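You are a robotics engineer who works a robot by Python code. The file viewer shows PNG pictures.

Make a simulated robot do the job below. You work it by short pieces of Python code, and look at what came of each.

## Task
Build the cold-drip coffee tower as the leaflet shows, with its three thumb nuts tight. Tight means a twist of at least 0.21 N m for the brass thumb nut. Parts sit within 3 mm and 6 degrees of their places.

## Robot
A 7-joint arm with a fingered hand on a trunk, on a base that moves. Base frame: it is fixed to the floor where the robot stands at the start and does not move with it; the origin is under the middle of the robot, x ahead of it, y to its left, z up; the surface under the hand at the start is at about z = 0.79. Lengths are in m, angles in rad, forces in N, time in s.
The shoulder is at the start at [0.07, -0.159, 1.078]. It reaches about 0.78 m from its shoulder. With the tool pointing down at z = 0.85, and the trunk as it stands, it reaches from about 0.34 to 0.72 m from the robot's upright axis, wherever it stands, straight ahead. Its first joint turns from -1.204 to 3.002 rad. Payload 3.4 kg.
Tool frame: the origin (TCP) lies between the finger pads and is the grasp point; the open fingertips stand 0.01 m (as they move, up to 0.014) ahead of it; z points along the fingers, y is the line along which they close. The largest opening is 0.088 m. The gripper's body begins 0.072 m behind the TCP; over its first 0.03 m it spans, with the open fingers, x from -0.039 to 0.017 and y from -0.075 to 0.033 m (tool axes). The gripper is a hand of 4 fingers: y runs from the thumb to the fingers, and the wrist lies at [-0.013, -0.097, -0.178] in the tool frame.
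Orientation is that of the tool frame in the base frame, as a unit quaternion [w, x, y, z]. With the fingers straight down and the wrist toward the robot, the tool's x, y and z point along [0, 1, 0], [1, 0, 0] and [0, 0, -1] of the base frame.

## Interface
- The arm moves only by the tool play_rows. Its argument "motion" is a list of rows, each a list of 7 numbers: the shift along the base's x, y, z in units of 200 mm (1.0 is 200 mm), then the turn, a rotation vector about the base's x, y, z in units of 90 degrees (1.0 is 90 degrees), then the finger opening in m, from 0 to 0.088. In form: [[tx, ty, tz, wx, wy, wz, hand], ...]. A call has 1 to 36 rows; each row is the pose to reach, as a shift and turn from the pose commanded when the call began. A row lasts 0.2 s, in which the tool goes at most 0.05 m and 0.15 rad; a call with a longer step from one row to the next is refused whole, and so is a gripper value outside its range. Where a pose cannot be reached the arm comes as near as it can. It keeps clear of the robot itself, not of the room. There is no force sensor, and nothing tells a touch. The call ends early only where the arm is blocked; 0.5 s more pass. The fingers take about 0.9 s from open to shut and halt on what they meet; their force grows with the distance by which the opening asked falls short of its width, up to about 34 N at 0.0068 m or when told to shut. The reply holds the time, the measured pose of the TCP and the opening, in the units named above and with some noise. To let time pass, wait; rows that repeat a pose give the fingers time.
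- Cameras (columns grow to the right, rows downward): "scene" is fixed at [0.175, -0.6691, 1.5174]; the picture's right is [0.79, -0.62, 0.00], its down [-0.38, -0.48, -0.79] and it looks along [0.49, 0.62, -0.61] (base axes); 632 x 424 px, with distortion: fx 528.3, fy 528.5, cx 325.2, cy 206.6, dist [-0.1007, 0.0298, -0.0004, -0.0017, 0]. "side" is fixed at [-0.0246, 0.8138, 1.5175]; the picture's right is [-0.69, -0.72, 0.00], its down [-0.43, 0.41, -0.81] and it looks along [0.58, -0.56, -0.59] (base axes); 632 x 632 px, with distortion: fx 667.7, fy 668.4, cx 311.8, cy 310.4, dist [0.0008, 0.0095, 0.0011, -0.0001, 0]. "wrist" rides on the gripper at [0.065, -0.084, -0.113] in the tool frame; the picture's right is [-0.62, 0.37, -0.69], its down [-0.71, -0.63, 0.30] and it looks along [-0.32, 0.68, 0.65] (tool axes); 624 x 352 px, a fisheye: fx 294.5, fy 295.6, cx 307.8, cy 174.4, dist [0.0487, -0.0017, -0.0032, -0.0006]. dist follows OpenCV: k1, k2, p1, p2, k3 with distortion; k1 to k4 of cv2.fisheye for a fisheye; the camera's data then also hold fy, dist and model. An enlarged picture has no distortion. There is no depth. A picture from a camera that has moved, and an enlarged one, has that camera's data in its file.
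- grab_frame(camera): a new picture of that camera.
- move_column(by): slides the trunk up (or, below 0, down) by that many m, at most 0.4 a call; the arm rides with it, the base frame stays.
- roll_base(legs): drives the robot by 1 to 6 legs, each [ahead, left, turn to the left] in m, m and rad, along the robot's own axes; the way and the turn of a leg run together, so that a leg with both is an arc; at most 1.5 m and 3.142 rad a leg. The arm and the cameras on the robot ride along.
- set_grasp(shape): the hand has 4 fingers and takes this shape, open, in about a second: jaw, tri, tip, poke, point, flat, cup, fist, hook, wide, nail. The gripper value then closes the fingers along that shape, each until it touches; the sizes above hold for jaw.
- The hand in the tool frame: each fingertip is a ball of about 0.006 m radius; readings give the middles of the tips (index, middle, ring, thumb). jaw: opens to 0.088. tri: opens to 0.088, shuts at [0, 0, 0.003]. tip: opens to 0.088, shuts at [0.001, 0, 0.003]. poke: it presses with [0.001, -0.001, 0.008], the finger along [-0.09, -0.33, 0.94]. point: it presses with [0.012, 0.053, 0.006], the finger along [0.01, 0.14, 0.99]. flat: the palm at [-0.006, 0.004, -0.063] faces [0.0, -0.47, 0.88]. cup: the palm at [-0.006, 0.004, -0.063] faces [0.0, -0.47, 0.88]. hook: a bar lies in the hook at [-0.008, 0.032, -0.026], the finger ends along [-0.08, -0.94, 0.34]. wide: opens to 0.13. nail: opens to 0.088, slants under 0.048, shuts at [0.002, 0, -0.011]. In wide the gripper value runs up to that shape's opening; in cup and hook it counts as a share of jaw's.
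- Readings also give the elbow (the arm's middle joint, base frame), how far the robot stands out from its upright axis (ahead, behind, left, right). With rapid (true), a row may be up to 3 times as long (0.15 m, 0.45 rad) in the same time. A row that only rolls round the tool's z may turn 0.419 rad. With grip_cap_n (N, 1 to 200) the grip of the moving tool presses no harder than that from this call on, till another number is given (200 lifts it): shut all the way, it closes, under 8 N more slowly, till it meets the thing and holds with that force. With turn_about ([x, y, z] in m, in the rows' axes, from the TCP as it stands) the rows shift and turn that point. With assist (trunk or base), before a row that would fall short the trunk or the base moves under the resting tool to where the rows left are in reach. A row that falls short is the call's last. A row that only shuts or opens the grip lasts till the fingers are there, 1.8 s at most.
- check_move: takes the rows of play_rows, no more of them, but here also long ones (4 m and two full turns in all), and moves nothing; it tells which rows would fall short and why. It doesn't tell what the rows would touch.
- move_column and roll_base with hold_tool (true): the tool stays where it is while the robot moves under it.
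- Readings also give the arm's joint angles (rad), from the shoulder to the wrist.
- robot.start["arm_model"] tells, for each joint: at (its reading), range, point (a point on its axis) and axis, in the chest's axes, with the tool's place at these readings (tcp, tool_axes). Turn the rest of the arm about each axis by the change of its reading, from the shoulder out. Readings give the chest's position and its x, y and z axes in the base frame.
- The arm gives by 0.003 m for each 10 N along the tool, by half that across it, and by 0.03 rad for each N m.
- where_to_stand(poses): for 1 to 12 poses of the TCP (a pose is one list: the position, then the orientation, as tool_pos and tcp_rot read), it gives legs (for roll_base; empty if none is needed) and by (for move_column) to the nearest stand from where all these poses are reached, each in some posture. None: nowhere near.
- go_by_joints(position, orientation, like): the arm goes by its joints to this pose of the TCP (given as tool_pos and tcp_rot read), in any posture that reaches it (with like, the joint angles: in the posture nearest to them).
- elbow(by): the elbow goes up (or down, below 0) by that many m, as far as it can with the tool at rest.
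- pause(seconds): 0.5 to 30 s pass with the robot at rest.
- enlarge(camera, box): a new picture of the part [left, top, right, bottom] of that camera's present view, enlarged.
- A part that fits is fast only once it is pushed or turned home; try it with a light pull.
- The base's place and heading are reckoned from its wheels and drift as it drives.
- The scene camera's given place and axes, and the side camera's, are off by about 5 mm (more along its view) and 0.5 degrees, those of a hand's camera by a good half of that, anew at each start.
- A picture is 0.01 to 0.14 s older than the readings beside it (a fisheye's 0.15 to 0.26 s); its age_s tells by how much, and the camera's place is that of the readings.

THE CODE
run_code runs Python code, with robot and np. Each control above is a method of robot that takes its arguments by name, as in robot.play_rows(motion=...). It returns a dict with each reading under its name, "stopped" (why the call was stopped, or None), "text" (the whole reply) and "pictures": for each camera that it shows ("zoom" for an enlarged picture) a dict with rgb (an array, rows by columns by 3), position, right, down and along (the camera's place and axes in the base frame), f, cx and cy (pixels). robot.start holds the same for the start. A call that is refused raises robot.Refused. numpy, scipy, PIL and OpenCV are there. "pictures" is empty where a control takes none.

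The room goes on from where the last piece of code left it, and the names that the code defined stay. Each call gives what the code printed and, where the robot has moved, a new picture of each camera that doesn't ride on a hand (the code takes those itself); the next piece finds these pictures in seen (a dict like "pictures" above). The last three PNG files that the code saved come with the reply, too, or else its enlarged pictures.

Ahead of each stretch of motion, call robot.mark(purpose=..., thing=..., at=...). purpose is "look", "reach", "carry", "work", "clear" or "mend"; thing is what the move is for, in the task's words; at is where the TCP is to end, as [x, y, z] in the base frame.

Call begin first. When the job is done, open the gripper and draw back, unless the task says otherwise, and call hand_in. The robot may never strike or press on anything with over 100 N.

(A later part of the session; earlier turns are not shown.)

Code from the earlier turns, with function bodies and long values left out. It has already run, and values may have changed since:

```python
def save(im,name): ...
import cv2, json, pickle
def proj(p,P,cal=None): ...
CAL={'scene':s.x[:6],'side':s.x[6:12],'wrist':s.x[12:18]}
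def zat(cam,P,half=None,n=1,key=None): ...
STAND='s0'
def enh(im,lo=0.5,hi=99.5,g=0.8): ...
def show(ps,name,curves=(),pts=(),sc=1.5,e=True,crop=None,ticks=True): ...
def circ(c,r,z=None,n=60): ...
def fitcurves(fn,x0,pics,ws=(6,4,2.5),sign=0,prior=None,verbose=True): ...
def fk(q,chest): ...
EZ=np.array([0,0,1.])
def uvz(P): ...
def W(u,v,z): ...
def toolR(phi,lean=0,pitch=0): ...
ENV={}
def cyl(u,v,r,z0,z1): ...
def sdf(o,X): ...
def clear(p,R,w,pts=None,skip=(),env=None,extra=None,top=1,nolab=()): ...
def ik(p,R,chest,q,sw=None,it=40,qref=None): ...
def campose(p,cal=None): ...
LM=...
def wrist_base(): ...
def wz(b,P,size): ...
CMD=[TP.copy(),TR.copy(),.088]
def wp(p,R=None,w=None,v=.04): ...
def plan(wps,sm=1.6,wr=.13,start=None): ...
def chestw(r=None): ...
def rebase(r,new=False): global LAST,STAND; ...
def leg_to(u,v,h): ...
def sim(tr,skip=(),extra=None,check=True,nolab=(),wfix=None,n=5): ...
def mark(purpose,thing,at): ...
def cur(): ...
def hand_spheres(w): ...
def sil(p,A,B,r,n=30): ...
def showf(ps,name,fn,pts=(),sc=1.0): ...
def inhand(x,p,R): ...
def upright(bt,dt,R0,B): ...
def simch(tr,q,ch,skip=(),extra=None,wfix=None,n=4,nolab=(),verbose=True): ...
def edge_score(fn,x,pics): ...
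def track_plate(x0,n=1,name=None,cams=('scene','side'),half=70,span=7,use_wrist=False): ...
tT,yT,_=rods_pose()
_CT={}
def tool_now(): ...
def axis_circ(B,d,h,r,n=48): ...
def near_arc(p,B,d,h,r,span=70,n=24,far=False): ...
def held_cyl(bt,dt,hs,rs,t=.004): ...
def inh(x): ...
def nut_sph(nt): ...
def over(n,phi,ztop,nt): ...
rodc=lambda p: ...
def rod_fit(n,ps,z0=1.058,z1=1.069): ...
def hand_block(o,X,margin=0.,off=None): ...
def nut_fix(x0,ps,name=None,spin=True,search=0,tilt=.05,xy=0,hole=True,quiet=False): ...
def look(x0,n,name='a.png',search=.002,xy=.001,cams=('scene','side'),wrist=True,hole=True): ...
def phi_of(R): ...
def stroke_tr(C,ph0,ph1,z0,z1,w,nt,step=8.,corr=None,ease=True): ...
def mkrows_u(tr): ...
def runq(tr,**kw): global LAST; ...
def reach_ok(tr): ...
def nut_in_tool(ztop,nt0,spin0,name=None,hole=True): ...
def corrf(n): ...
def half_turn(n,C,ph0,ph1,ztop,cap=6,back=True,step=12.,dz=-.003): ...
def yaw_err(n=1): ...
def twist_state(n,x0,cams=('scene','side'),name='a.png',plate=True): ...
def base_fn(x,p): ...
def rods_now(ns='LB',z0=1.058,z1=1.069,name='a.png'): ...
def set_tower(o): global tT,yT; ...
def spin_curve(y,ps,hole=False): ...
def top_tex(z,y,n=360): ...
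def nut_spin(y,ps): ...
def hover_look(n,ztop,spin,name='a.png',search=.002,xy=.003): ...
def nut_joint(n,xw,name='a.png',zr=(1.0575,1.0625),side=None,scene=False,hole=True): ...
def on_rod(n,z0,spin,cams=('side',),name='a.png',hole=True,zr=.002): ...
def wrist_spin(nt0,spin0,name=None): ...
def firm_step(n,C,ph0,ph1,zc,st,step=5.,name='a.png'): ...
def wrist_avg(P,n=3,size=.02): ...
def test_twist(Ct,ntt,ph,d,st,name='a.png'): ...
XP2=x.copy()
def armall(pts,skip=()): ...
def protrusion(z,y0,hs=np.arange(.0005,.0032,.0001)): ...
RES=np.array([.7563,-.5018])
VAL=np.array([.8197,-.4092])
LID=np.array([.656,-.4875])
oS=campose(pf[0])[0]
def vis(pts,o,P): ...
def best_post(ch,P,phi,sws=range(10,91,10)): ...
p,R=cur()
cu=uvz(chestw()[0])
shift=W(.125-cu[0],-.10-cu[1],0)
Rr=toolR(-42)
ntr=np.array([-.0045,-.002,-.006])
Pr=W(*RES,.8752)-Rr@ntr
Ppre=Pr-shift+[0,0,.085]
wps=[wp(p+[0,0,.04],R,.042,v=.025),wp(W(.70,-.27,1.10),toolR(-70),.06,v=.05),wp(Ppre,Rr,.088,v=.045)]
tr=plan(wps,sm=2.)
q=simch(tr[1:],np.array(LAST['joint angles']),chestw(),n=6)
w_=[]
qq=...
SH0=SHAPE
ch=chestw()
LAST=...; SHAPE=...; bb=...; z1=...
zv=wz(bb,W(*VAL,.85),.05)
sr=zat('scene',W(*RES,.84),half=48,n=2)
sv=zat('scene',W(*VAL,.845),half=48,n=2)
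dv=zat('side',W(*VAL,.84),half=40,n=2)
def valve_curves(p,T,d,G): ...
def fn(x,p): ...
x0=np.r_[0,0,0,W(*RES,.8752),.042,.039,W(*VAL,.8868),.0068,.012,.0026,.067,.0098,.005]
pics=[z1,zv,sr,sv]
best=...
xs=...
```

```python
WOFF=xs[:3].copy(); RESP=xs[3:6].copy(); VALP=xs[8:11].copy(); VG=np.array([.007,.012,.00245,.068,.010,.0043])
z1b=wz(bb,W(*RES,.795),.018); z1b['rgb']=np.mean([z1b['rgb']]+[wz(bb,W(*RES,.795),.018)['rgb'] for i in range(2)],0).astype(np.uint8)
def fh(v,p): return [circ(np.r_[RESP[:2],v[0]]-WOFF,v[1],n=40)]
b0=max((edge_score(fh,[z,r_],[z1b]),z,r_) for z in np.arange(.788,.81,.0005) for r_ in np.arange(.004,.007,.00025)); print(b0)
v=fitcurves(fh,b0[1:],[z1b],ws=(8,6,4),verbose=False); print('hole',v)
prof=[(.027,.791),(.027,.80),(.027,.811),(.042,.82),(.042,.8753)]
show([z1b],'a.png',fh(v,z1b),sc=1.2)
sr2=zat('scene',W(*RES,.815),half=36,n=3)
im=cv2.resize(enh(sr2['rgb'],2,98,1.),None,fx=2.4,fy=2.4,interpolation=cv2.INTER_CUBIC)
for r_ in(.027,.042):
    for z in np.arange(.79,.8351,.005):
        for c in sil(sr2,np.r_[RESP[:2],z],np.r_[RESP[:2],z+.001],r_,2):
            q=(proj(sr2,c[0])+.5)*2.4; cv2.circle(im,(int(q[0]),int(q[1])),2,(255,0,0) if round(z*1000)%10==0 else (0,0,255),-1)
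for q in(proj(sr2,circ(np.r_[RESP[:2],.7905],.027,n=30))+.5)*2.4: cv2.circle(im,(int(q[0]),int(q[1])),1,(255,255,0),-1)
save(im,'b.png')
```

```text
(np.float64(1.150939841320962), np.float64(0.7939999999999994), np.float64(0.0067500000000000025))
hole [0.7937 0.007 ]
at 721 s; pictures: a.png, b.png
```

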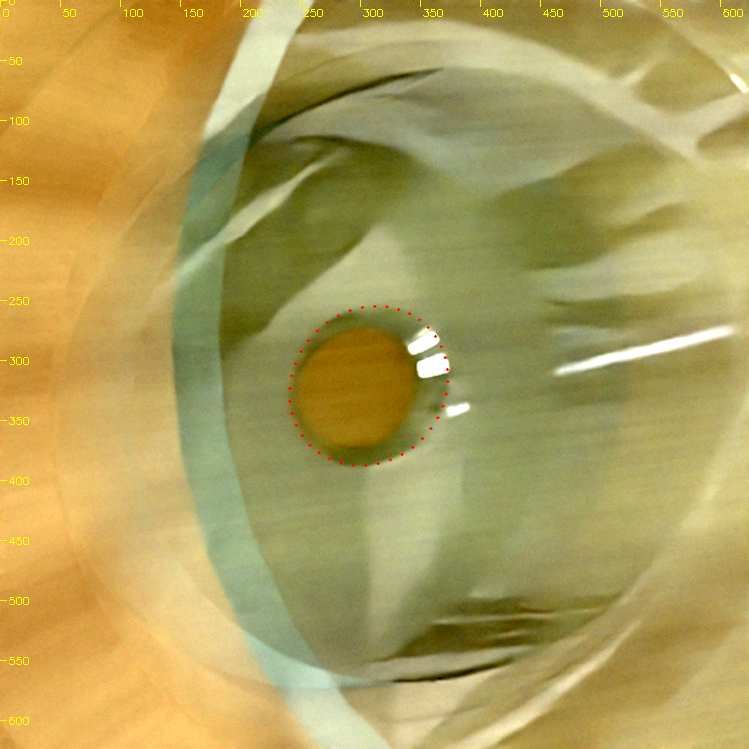

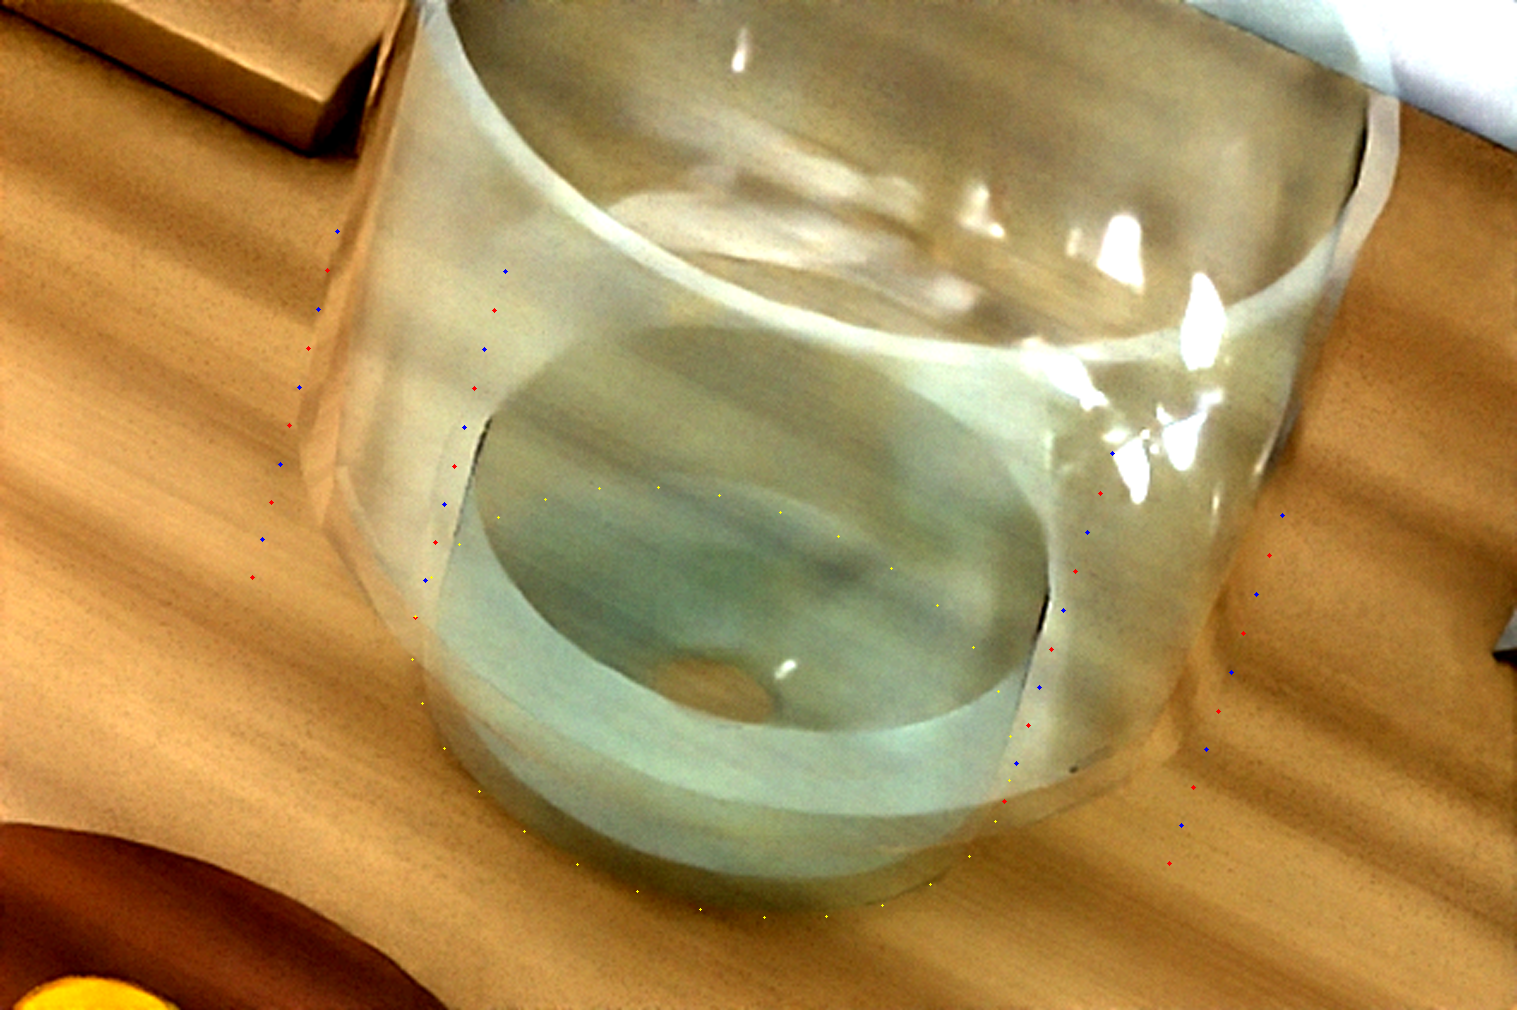

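```python
CAL[STAND][:2]+=WOFF[:2]; _CT.clear()
Pr=RESP-Rr@np.array([-.0045,-.002,-.0065])-[0,0,.001]
tr=plan([wp(Pr+[0,0,.025],Rr,.108,v=.03),wp(Pr,Rr,.108,v=.012)],sm=1.4)
ok=sim(tr,check=False,n=4) ; 
def res_curves(p,T,d,inner=True,ro=.042,ri=.0393): return [axis_circ(T,d,0,ro,n=90)]+([axis_circ(T,d,0,ri,n=90)] if inner else [])
def res_fit(T0,cams=('wrist',),name='a.png',tilt=.002,search=.004,d0=(0,0),zs=.002,foot=False,off=None):
    ps=[]
    for c in cams: ps.append(wz(wrist_base(),T0-[0,0,.005],.062) if c=='wrist' else zat(c,T0-[0,0,.035 if foot else 0],half=60 if foot else 48,n=1))
    def fn(x,p):
        d=np.r_[x[3:5],1.]; d/=np.linalg.norm(d); cs=res_curves(p,x[:3],d)
        if foot and p['cam']!='wrist': cs+=sil(p,x[:3]-d*.015,x[:3]-d*.05,.042,20)+[near_arc(p,x[:3],d,-.0845,.0265,span=70,n=24)]
        if p['cam']=='wrist' and off is not None: cs=[c-off for c in cs]
        if 'seg' not in p:
            o,_=campose(p); p['seg']=[]
            for i,c in enumerate(cs):
                v=~hand_block(o,c,0.); k=0
                while k<len(c):
                    j=k
                    while j<len(c) and v[j]: j+=1
                    if j-k>=4: p['seg'].append((i,k,j))
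                    k=j+1
        return [cs[i][k:j] for i,k,j in p['seg']]
    x0=np.r_[T0,d0]; g=np.arange(-search,search+1e-6,.001); best=sorted([(edge_score(fn,x0+[a,b_,c,0,0],ps),a,b_,c) for a in g for b_ in g for c in np.arange(-zs,zs+1e-6,.001)],reverse=True); out=[]
    for s,a,b_,c in best[:4]:
        y=fitcurves(fn,x0+[a,b_,c,0,0],ps,ws=(5,4,3,2),prior=lambda v:(v[3:5]-x0[3:5])/tilt,verbose=False); out.append((edge_score(fn,y,ps),tuple(y)))
    y=np.array(max(out)[1]); pt,Rt=tool_now(); d=np.r_[y[3:5],1.]
    print('rim',np.round(uvz(y[:3]),4),'tilt',np.round(np.degrees(uvz(d)[:2]),2),'in tool',np.round((y[:3]-pt)@Rt*1e3,1),'others',[np.round(uvz(np.array(a[1][:3])-y[:3])*1e3,1).tolist() for a in out])
    if name: showf(ps,name,lambda p:fn(y,p),sc=1.3 if len(ps)<3 else 1.)
    return y,ps
if reach_ok(tr) and runq(tr):
    yr_,ps=res_fit(RESP); sc_=zat('scene',RESP,half=52); show([sc_],'b.png',res_curves(sc_,RESP,EZ),sc=1.8); print(LAST['fingertips'])
```

```text
6 rows; hand [(0.0052, 'res', 'thumb', 5), (0.0376, 'clip2', 'middle', 5), (0.061, 'wall', 'index', 3), (0.061, 'wall2', 'index', 3)] arm (0.152, 'wall', 0) q [ 1.77  0.57  0.37  0.93  1.73  0.51 -1.88] sw 28 e 0.0001 limit margin 0.9 (4, 5)
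t 722.5 phi -42.2 read err [0.5 1.1 0.7] open 0.1087 q [ 1.77  0.58  0.38  0.93  1.72  0.52 -1.87] sw 29
rim [ 0.7559 -0.4963  0.8772] tilt [-0.02 -0.02] in tool [-2.6 -5.1 -7.3] others [[0.0, -0.0, -0.0], [0.0, -0.0, -0.1], [0.1, -0.1, -0.1], [0.0, 0.0, 0.0]]
[[0.0055, 0.0586, -0.0038], [-0.0092, 0.0594, -0.003], [-0.0228, 0.0605, -0.005], [0.0, -0.0595, -0.0055]]
at 722 s; pictures: scene, side, a.png, b.png
```

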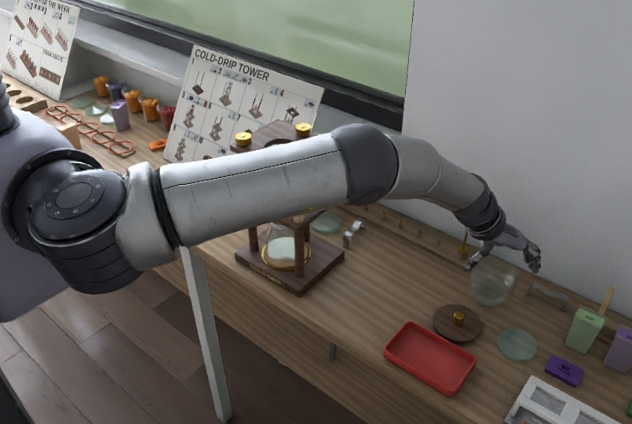

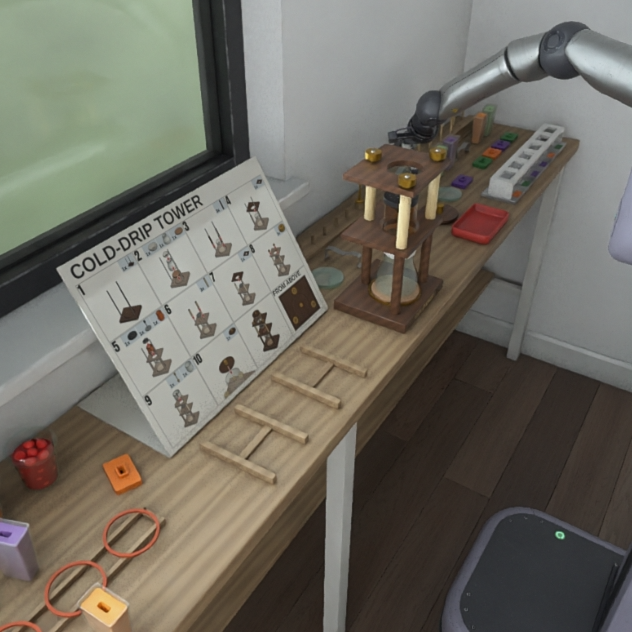

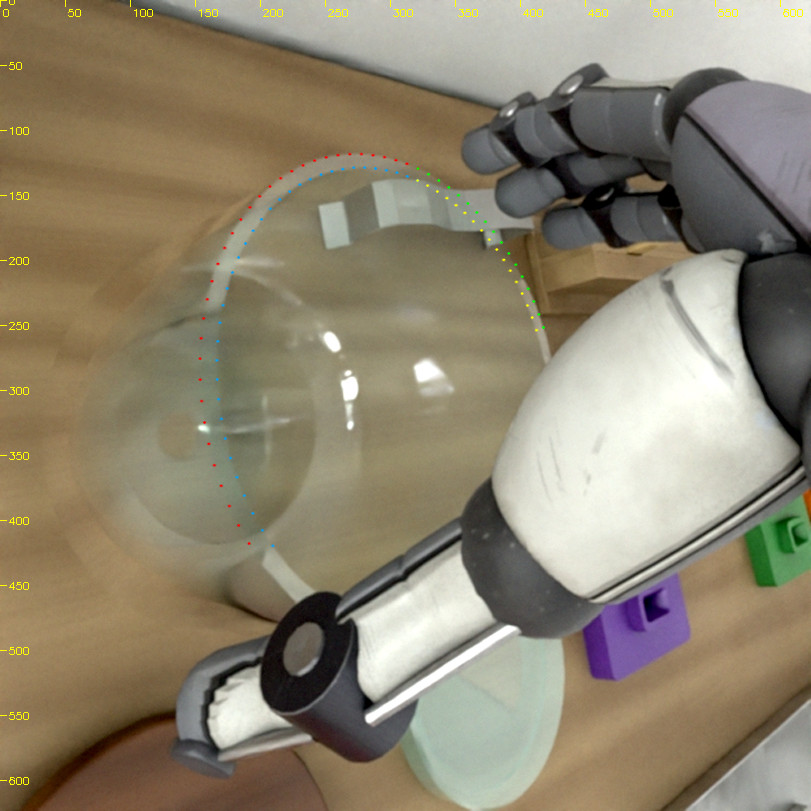

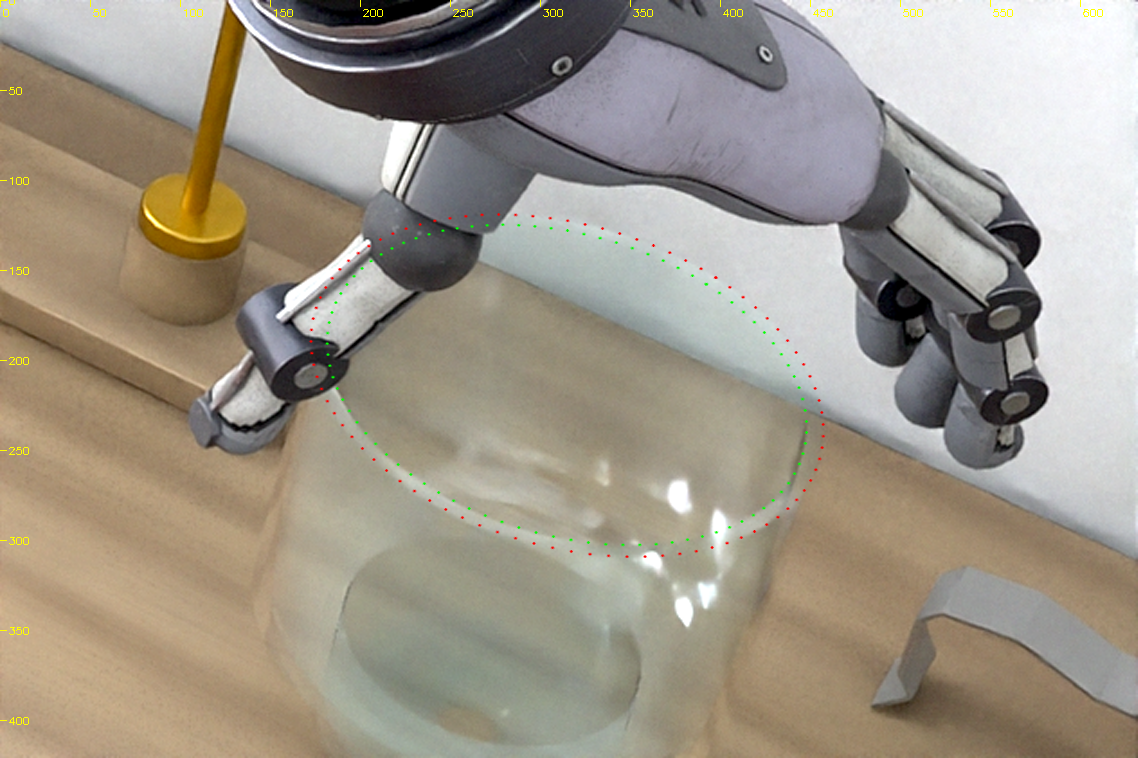

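```python
runq([(*cur(),0.)],grip_cap_n=11); print(LAST['fingertips'])
y1,ps=res_fit(yr_[:3],name=None)
p,R=cur(); mark('carry','glass reservoir',W(*tT,1.113))
tr=plan([wp(p+[0,0,.025],R,0.,v=.007)],sm=1.4); runq(tr); print(LAST['fingertips'])
y2,ps=res_fit(y1[:3]+[0,0,.025],name='a.png',tilt=.02)
y3,ps=res_fit(RESP+[0,0,.025],cams=('scene',),name='b.png',tilt=.02,foot=True)
```

```text
t 724.9 phi -42.1 read err [1.4 1.6 1.3] open 0.0721 q [ 1.77  0.58  0.39  0.93  1.72  0.52 -1.88] sw 29
[[0.0055, 0.0398, 0.0039], [-0.009, 0.04, 0.0027], [-0.023, 0.037, -0.0001], [-0.0001, -0.0497, 0.0013]]
rim [ 0.7547 -0.4965  0.8767] tilt [-0.02  0.  ] in tool [-2.5 -5.7 -7. ] others [[0.0, -0.0, -0.0], [0.0, -0.0, -0.0], [0.0, 0.0, 0.0], [0.0, -0.0, -0.0]]
t 726.3 phi -42.2 read err [ 0.9  0.3 -0.7] open 0.0722 q [ 1.84  0.6   0.38  0.99  1.71  0.56 -1.88] sw 31
[[0.0053, 0.0413, 0.0036], [-0.0087, 0.0408, 0.0039], [-0.023, 0.037, -0.0001], [0.001, -0.0489, 0.0008]]
rim [ 0.7562 -0.4972  0.9001] tilt [-0.47  0.  ] in tool [-1.9 -5.6 -7.4] others [[0.1, -0.1, 0.0], [0.0, 0.0, 0.0], [-0.9, 1.5, 2.2], [-0.0, 0.1, 0.1]]
rim [ 0.7503 -0.5019  0.9037] tilt [ 0.14 -1.66] in tool [ -9.3  -6.9 -11. ] others [[0.0, 0.0, 0.0], [10.6, 3.7, -7.4], [11.2, 3.8, -7.9], [12.2, 4.2, -8.8]]
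at 726 s; pictures: scene, side, a.png, b.png
```

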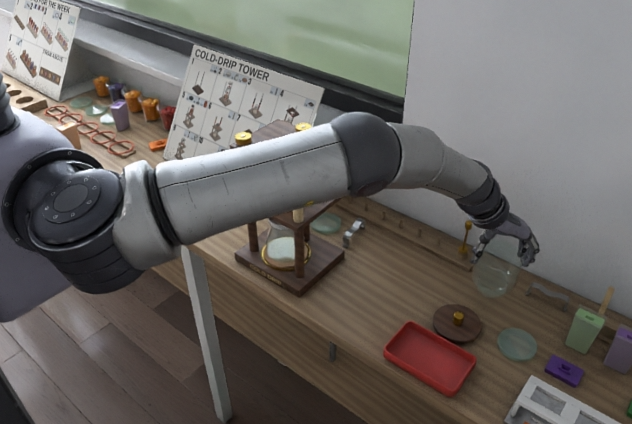

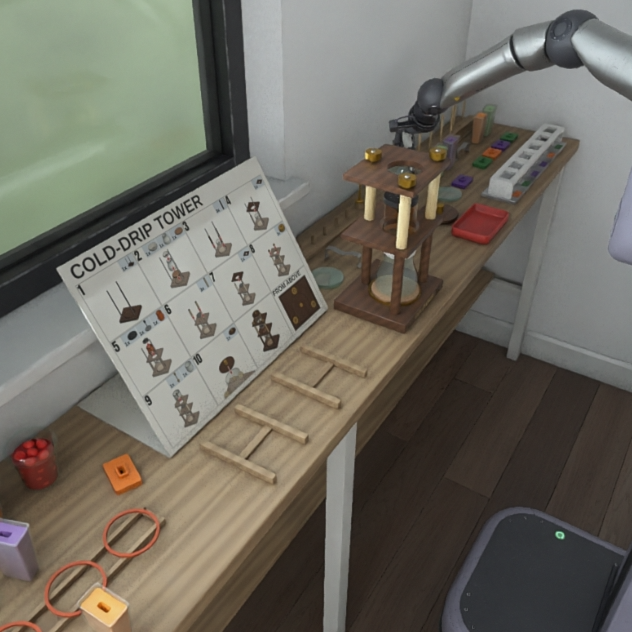

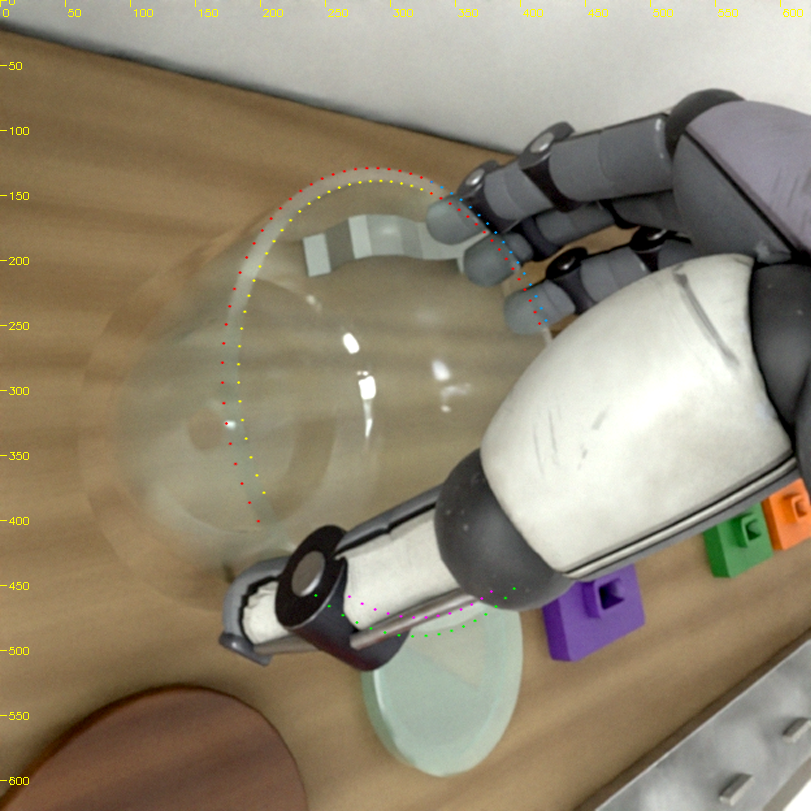

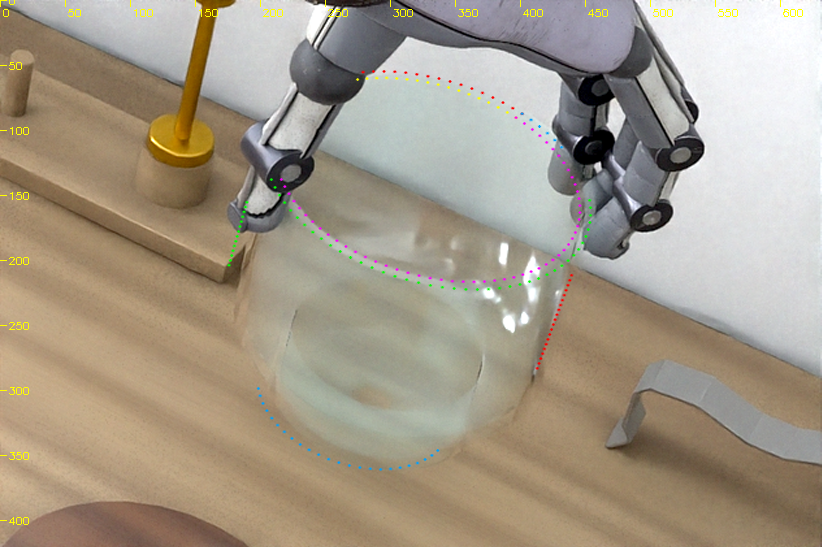

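```python
HR=[.0052,.0843,.0805]
def res_wrist(T0,d0,name='b.png'):
    bb=wrist_base(); z=wz(bb,T0-[0,0,.005],.062); zh=wz(bb,T0-np.r_[d0,1.]*.082,.016); z['obj']='rim'; zh['obj']='hole'; ps=[z,zh]
    def fn(x,p):
        d=np.r_[x[3:5],1.]; d/=np.linalg.norm(d)
        if p['obj']=='hole': return [axis_circ(x[:3],d,-HR[1],HR[0],n=40)]
        cs=res_curves(p,x[:3],d)
        if 'seg' not in p:
            o,_=campose(p); p['seg']=[]
            for i,c in enumerate(cs):
                v=~hand_block(o,c,.003); k=0
                while k<len(c):
                    j=k
                    while j<len(c) and v[j]: j+=1
                    if j-k>=4: p['seg'].append((i,k,j))
                    k=j+1
        return [cs[i][k:j] for i,k,j in p['seg']]
    x=np.r_[T0,d0]; g=np.radians(np.arange(-3,3.1,.3)); b_=max((edge_score(fn,x+[0,0,0,a,c],[zh]),a,c) for a in g for c in g); x[3:5]+=b_[1:]
    y=fitcurves(fn,x,ps,ws=(6,4,3,2),verbose=False); pt,Rt=tool_now(); d=np.r_[y[3:5],1.]
    print('wrist: rim',np.round(uvz(y[:3]),4),'tilt',np.round(np.degrees(uvz(d)[:2]),2),'in tool',np.round((y[:3]-pt)@Rt*1e3,1))
    if name: showf(ps,name,lambda p:fn(y,p),sc=1.2)
    return y
# the same hole as seen while it stood upright on the table, for its depth and size
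def fh2(v,p): return [circ(np.r_[RESP[:2],v[0]]-WOFF,v[1],n=40)]
v=fitcurves(fh2,[.791,.0052],[z1b],ws=(6,4,3),verbose=False); print(v); HR[0]=v[1]; HR[1]=RESP[2]-v[0]
y2=res_wrist(y2[:3],y2[3:5]); pt,Rt=tool_now(); bt,dt=inhand(y2,pt,Rt); print(bt,dt)
held=np.vstack([held_cyl(bt,dt,[-.004,-.03,-.06],[.042,.042,.042]),held_cyl(bt,dt,[-.080],[.027])])
ENVRES=ENV.pop('res'); LM.pop('res',None)
p,R=cur(); Rg=toolR(-38); Pg,Rg=upright(bt,dt,Rg,W(*tT,1.120+.032))
wps=[wp(p+W(-.01,.01,.10),R,0.,v=.025),wp(W(.70,-.40,1.15),R,0.,v=.035),wp(Pg+W(.03,-.10,.035),Rg,0.,v=.035),wp(Pg+[0,0,.03],Rg,0.,v=.03),wp(Pg,Rg,0.,v=.012)]
tr=plan(wps,sm=2.4); ok=sim(tr,extra=held,wfix=.084,check=False,n=6)
qq=np.array(LAST['joint angles']); w_=[]
for a in tr: qq,_,pts=ik(a[0],a[1],chestw(),qq,it=10); w_.append(armall(pts)[0])
print(min(w_),'scene view',vis(pts,oS,W(*tT,1.10)))
```

```text
[0.7915 0.0055]
wrist: rim [ 0.7566 -0.4979  0.8992] tilt [-0.8   0.33] in tool [-2.1 -4.9 -6.5]
[-0.0021 -0.0049 -0.0065] [-0.0018 -0.0151 -0.9999]
23 rows; hand [(0.012, 'plate2', 'held', 22), (0.0168, 'nB', 'held', 22), (0.0202, 'nR', 'held', 22), (0.0208, 'nL', 'held', 22), (0.0224, 'rodB', 'held', 22), (0.0274, 'rodR', 'held', 22)] arm (0.152, 'wall', 0) q [ 2.75  0.16  0.71  1.88  2.03  1.16 -1.33] sw 23 e 0.0 limit margin 0.17 (1, 15)
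(0.152, 'wall', 'fore') scene view 0.06886772495432446
at 726 s; pictures: b.png
```

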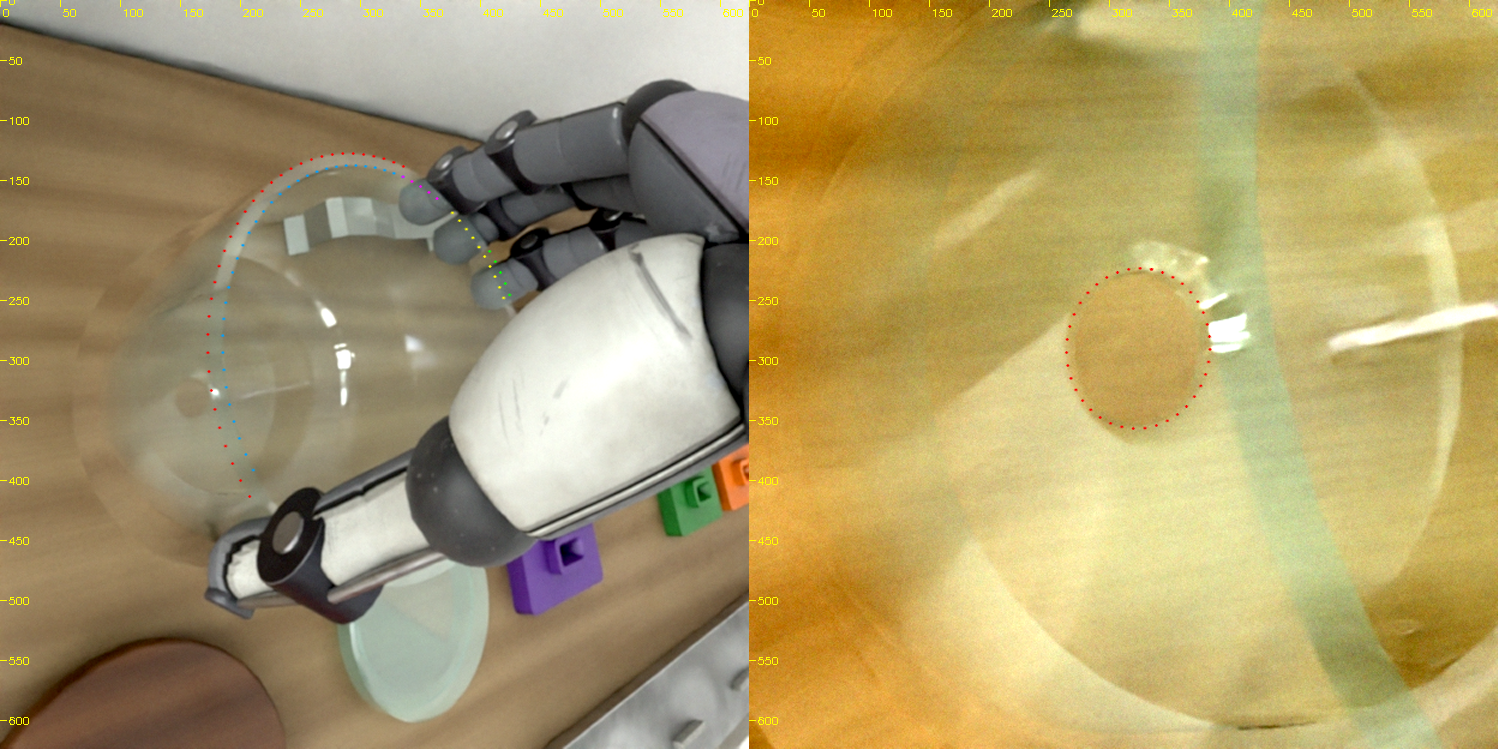

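```python
if reach_ok(tr) and runq(tr):
    print(LAST['fingertips']); pt,Rt=tool_now(); dd=Rt@dt
    y2=res_wrist(pt+Rt@bt,dd[:2]/dd[2],name='b.png'); bt,dt=inhand(y2,pt,Rt)
    pf=[zat(c,W(*tT,1.10),half=62,n=2) for c in('scene','side')]
    d=np.r_[y2[3:5],1.]; show(pf,'a.png',res_curves(None,y2[:3],d)+[axis_circ(y2[:3],d,-.0845,.0265,n=24),axis_circ(y2[:3],d,-.064,.0415,n=24)],sc=1.5)
```

```text
t 731.4 phi -38.2 read err [-0.4  1.6  0.7] open 0.0727 q [ 2.73  0.18  0.74  1.87  2.    1.2  -1.32] sw 25
[[0.0043, 0.0412, 0.0032], [-0.0087, 0.0408, 0.0039], [-0.0232, 0.0354, 0.0002], [-0.0001, -0.0502, 0.0011]]
wrist: rim [ 0.5865 -0.1402  1.1527] tilt [0.75 1.8 ] in tool [-2.7 -3.8 -5.3]
at 731 s; pictures: scene, side, b.png, a.png
```

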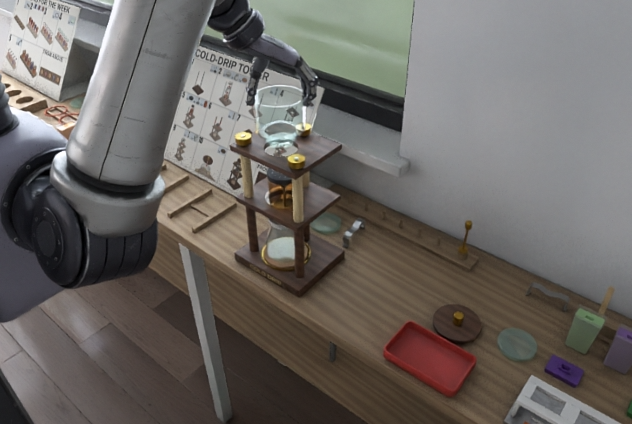

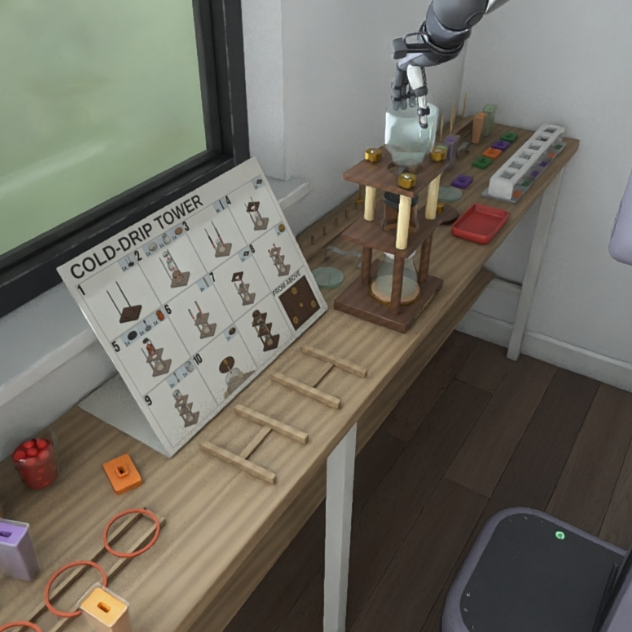

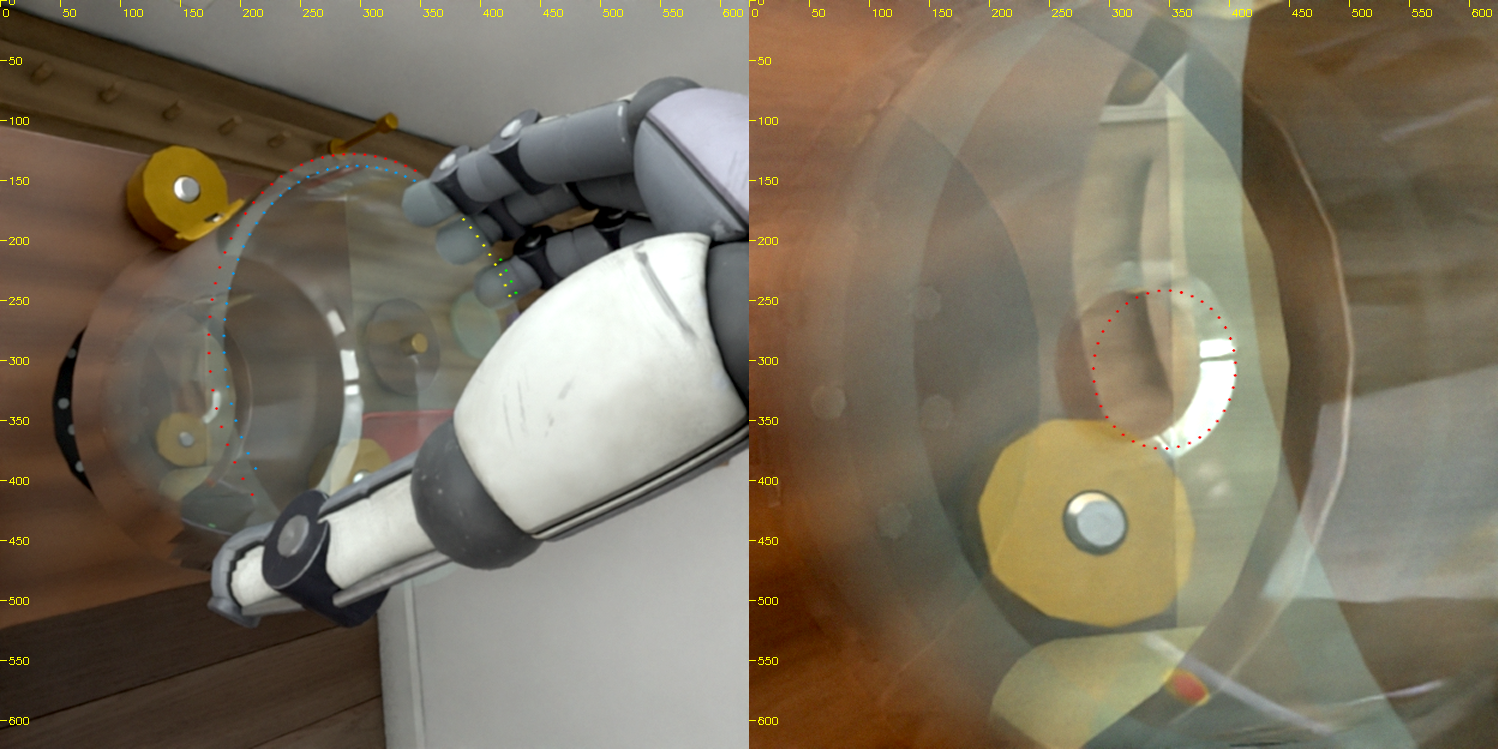

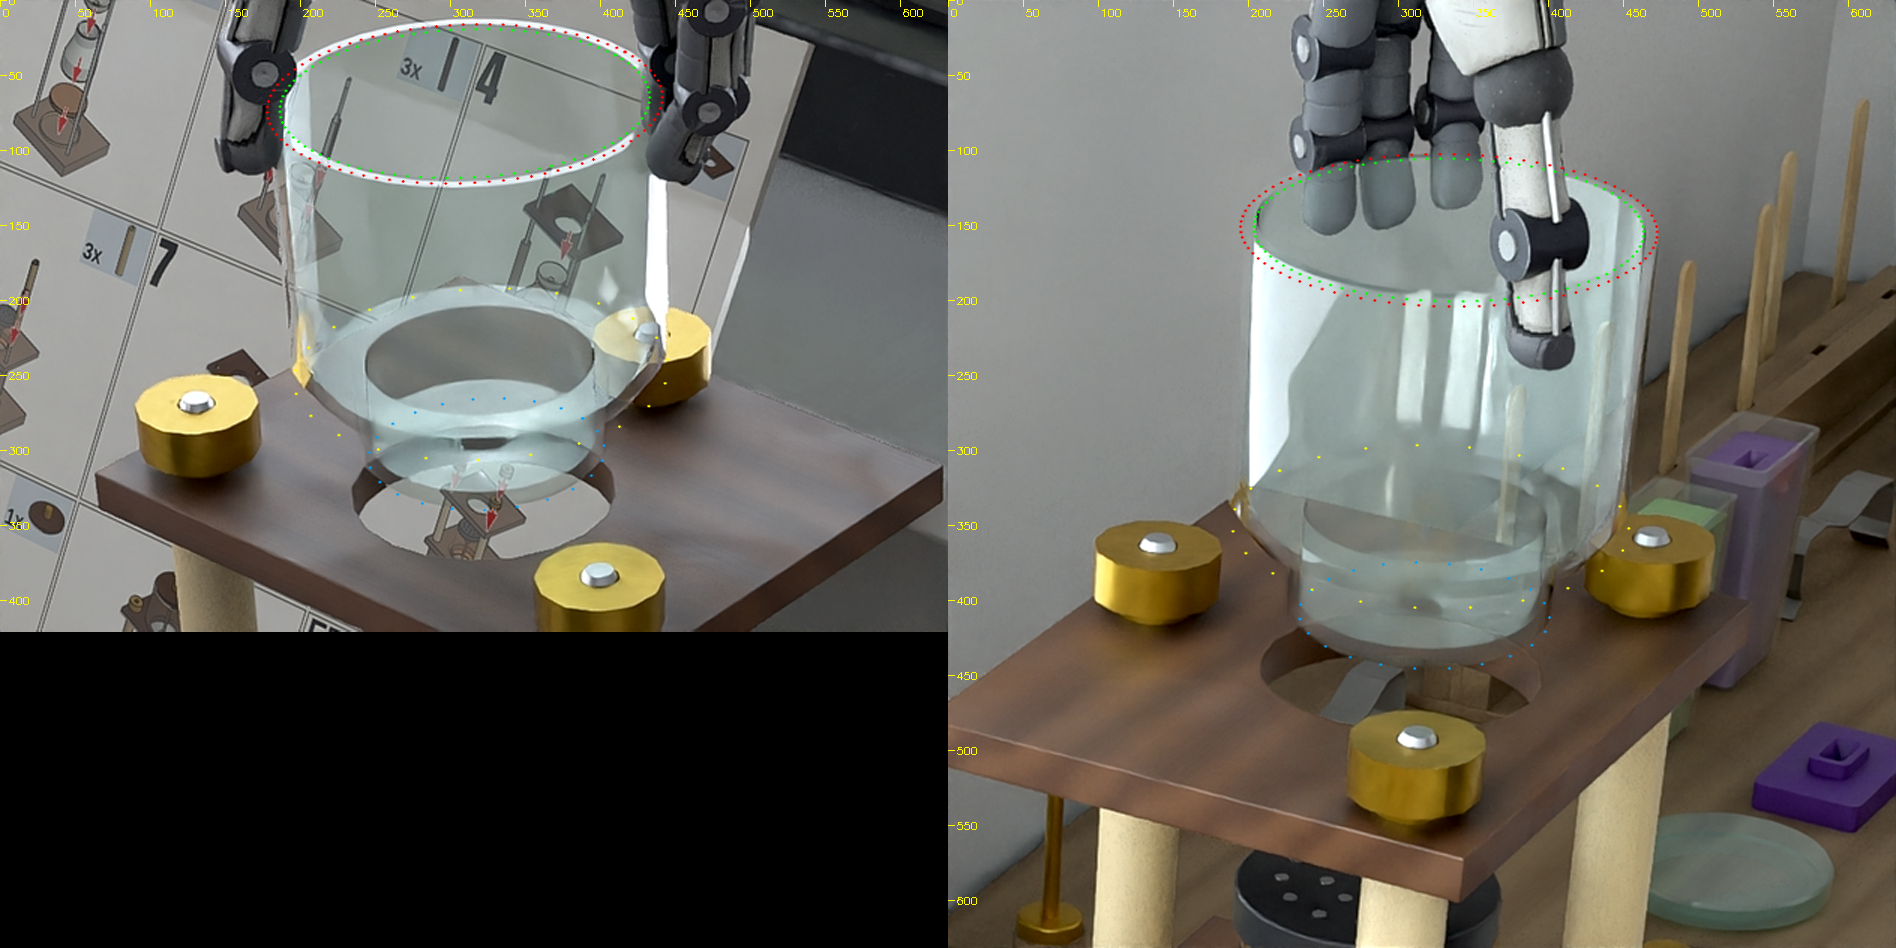

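```python
RG=[.0625,.024,.0803,.024]
def res_fn(free=False):
    def fn(x,p):
        d=np.r_[x[3:5],1.]; d/=np.linalg.norm(d); G=x[5:9] if free else RG
        cs=res_curves(p,x[:3],d)+[axis_circ(x[:3],d,-G[0],G[1],n=70),near_arc(p,x[:3],d,-G[2],G[3],span=80,n=30)]
        if 'seg' not in p:
            o,_=campose(p); p['seg']=[]
            for i,c in enumerate(cs):
                v=~hand_block(o,c,.001)
                if i==3 and x[2]<1.14: v[:]=False
                k=0
                while k<len(c):
                    j=k
                    while j<len(c) and v[j]: j+=1
                    if j-k>=4: p['seg'].append((i,k,j))
                    k=j+1
        return [cs[i][k:j] for i,k,j in p['seg']]
    return fn
def res_fixed(x0,ps,free=False,name='a.png',s=.004):
    for p in ps: p.pop('seg',None)
    fn=res_fn(False); g=np.arange(-s,s+1e-6,.001)
    rim=lambda x,p:res_curves(p,x[:3],np.r_[x[3:5],1.]/np.linalg.norm(np.r_[x[3:5],1.]))
    best=sorted([(edge_score(rim,x0+[a,b_,c,0,0],ps),a,b_,c) for a in g for b_ in g for c in g],reverse=True); out=[]
    for sc,a,b_,c in best[:3]:
        x=x0+[a,b_,c,0,0]; gt=np.radians(np.arange(-2,2.1,.5)); t_=max((edge_score(fn,x+[0,0,0,i,j],ps),i,j) for i in gt for j in gt); x[3:5]+=t_[1:]
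        f2=res_fn(free); y=fitcurves(f2,np.r_[x,RG] if free else x,ps,ws=(5,4,3,2),verbose=False); out.append((edge_score(f2,y,ps),tuple(y)))
    y=np.array(max(out)[1]); d=np.r_[y[3:5],1.]; Bm=y[:3]-d*.07
    print('fixed: rim',np.round(uvz(y[:3]),4),'tilt',np.round(np.degrees(uvz(d)[:2]),2),'rim - axis',np.round((uvz(y[:3])[:2]-tT)*1e3,1),'neck - hole',np.round((uvz(Bm)[:2]-XP2[:2])*1e3,1),np.round(y[5:]*1e3,1),[np.round(uvz(np.array(a[1][:3])-y[:3])*1e3,1).tolist() for a in out])
    if name: showf(ps,name,lambda p:f2(y,p),sc=1.5)
    return y
x0=np.r_[y2[:3],0,0]; yf=res_fixed(x0,pf,free=True)
x,ps=track_plate(XP2,span=1); XP2=x.copy(); print(tT)
```

```text
fixed: rim [ 0.5864 -0.1409  1.1532] tilt [0.1  0.25] rim - axis [-1.1 -1.4] neck - hole [-1.6 -2.4] [62.1 25.4 81.1 25.4] [[-0.0, 0.0, -0.0], [-0.0, 0.0, 0.0], [0.0, 0.0, 0.0]]
plate [ 0.5879 -0.1391  1.056 ] yaw,roll,pitch [ 1.35  0.1  -0.05] score 18.9
[ 0.5875 -0.1396]
at 731 s; pictures: a.png
```

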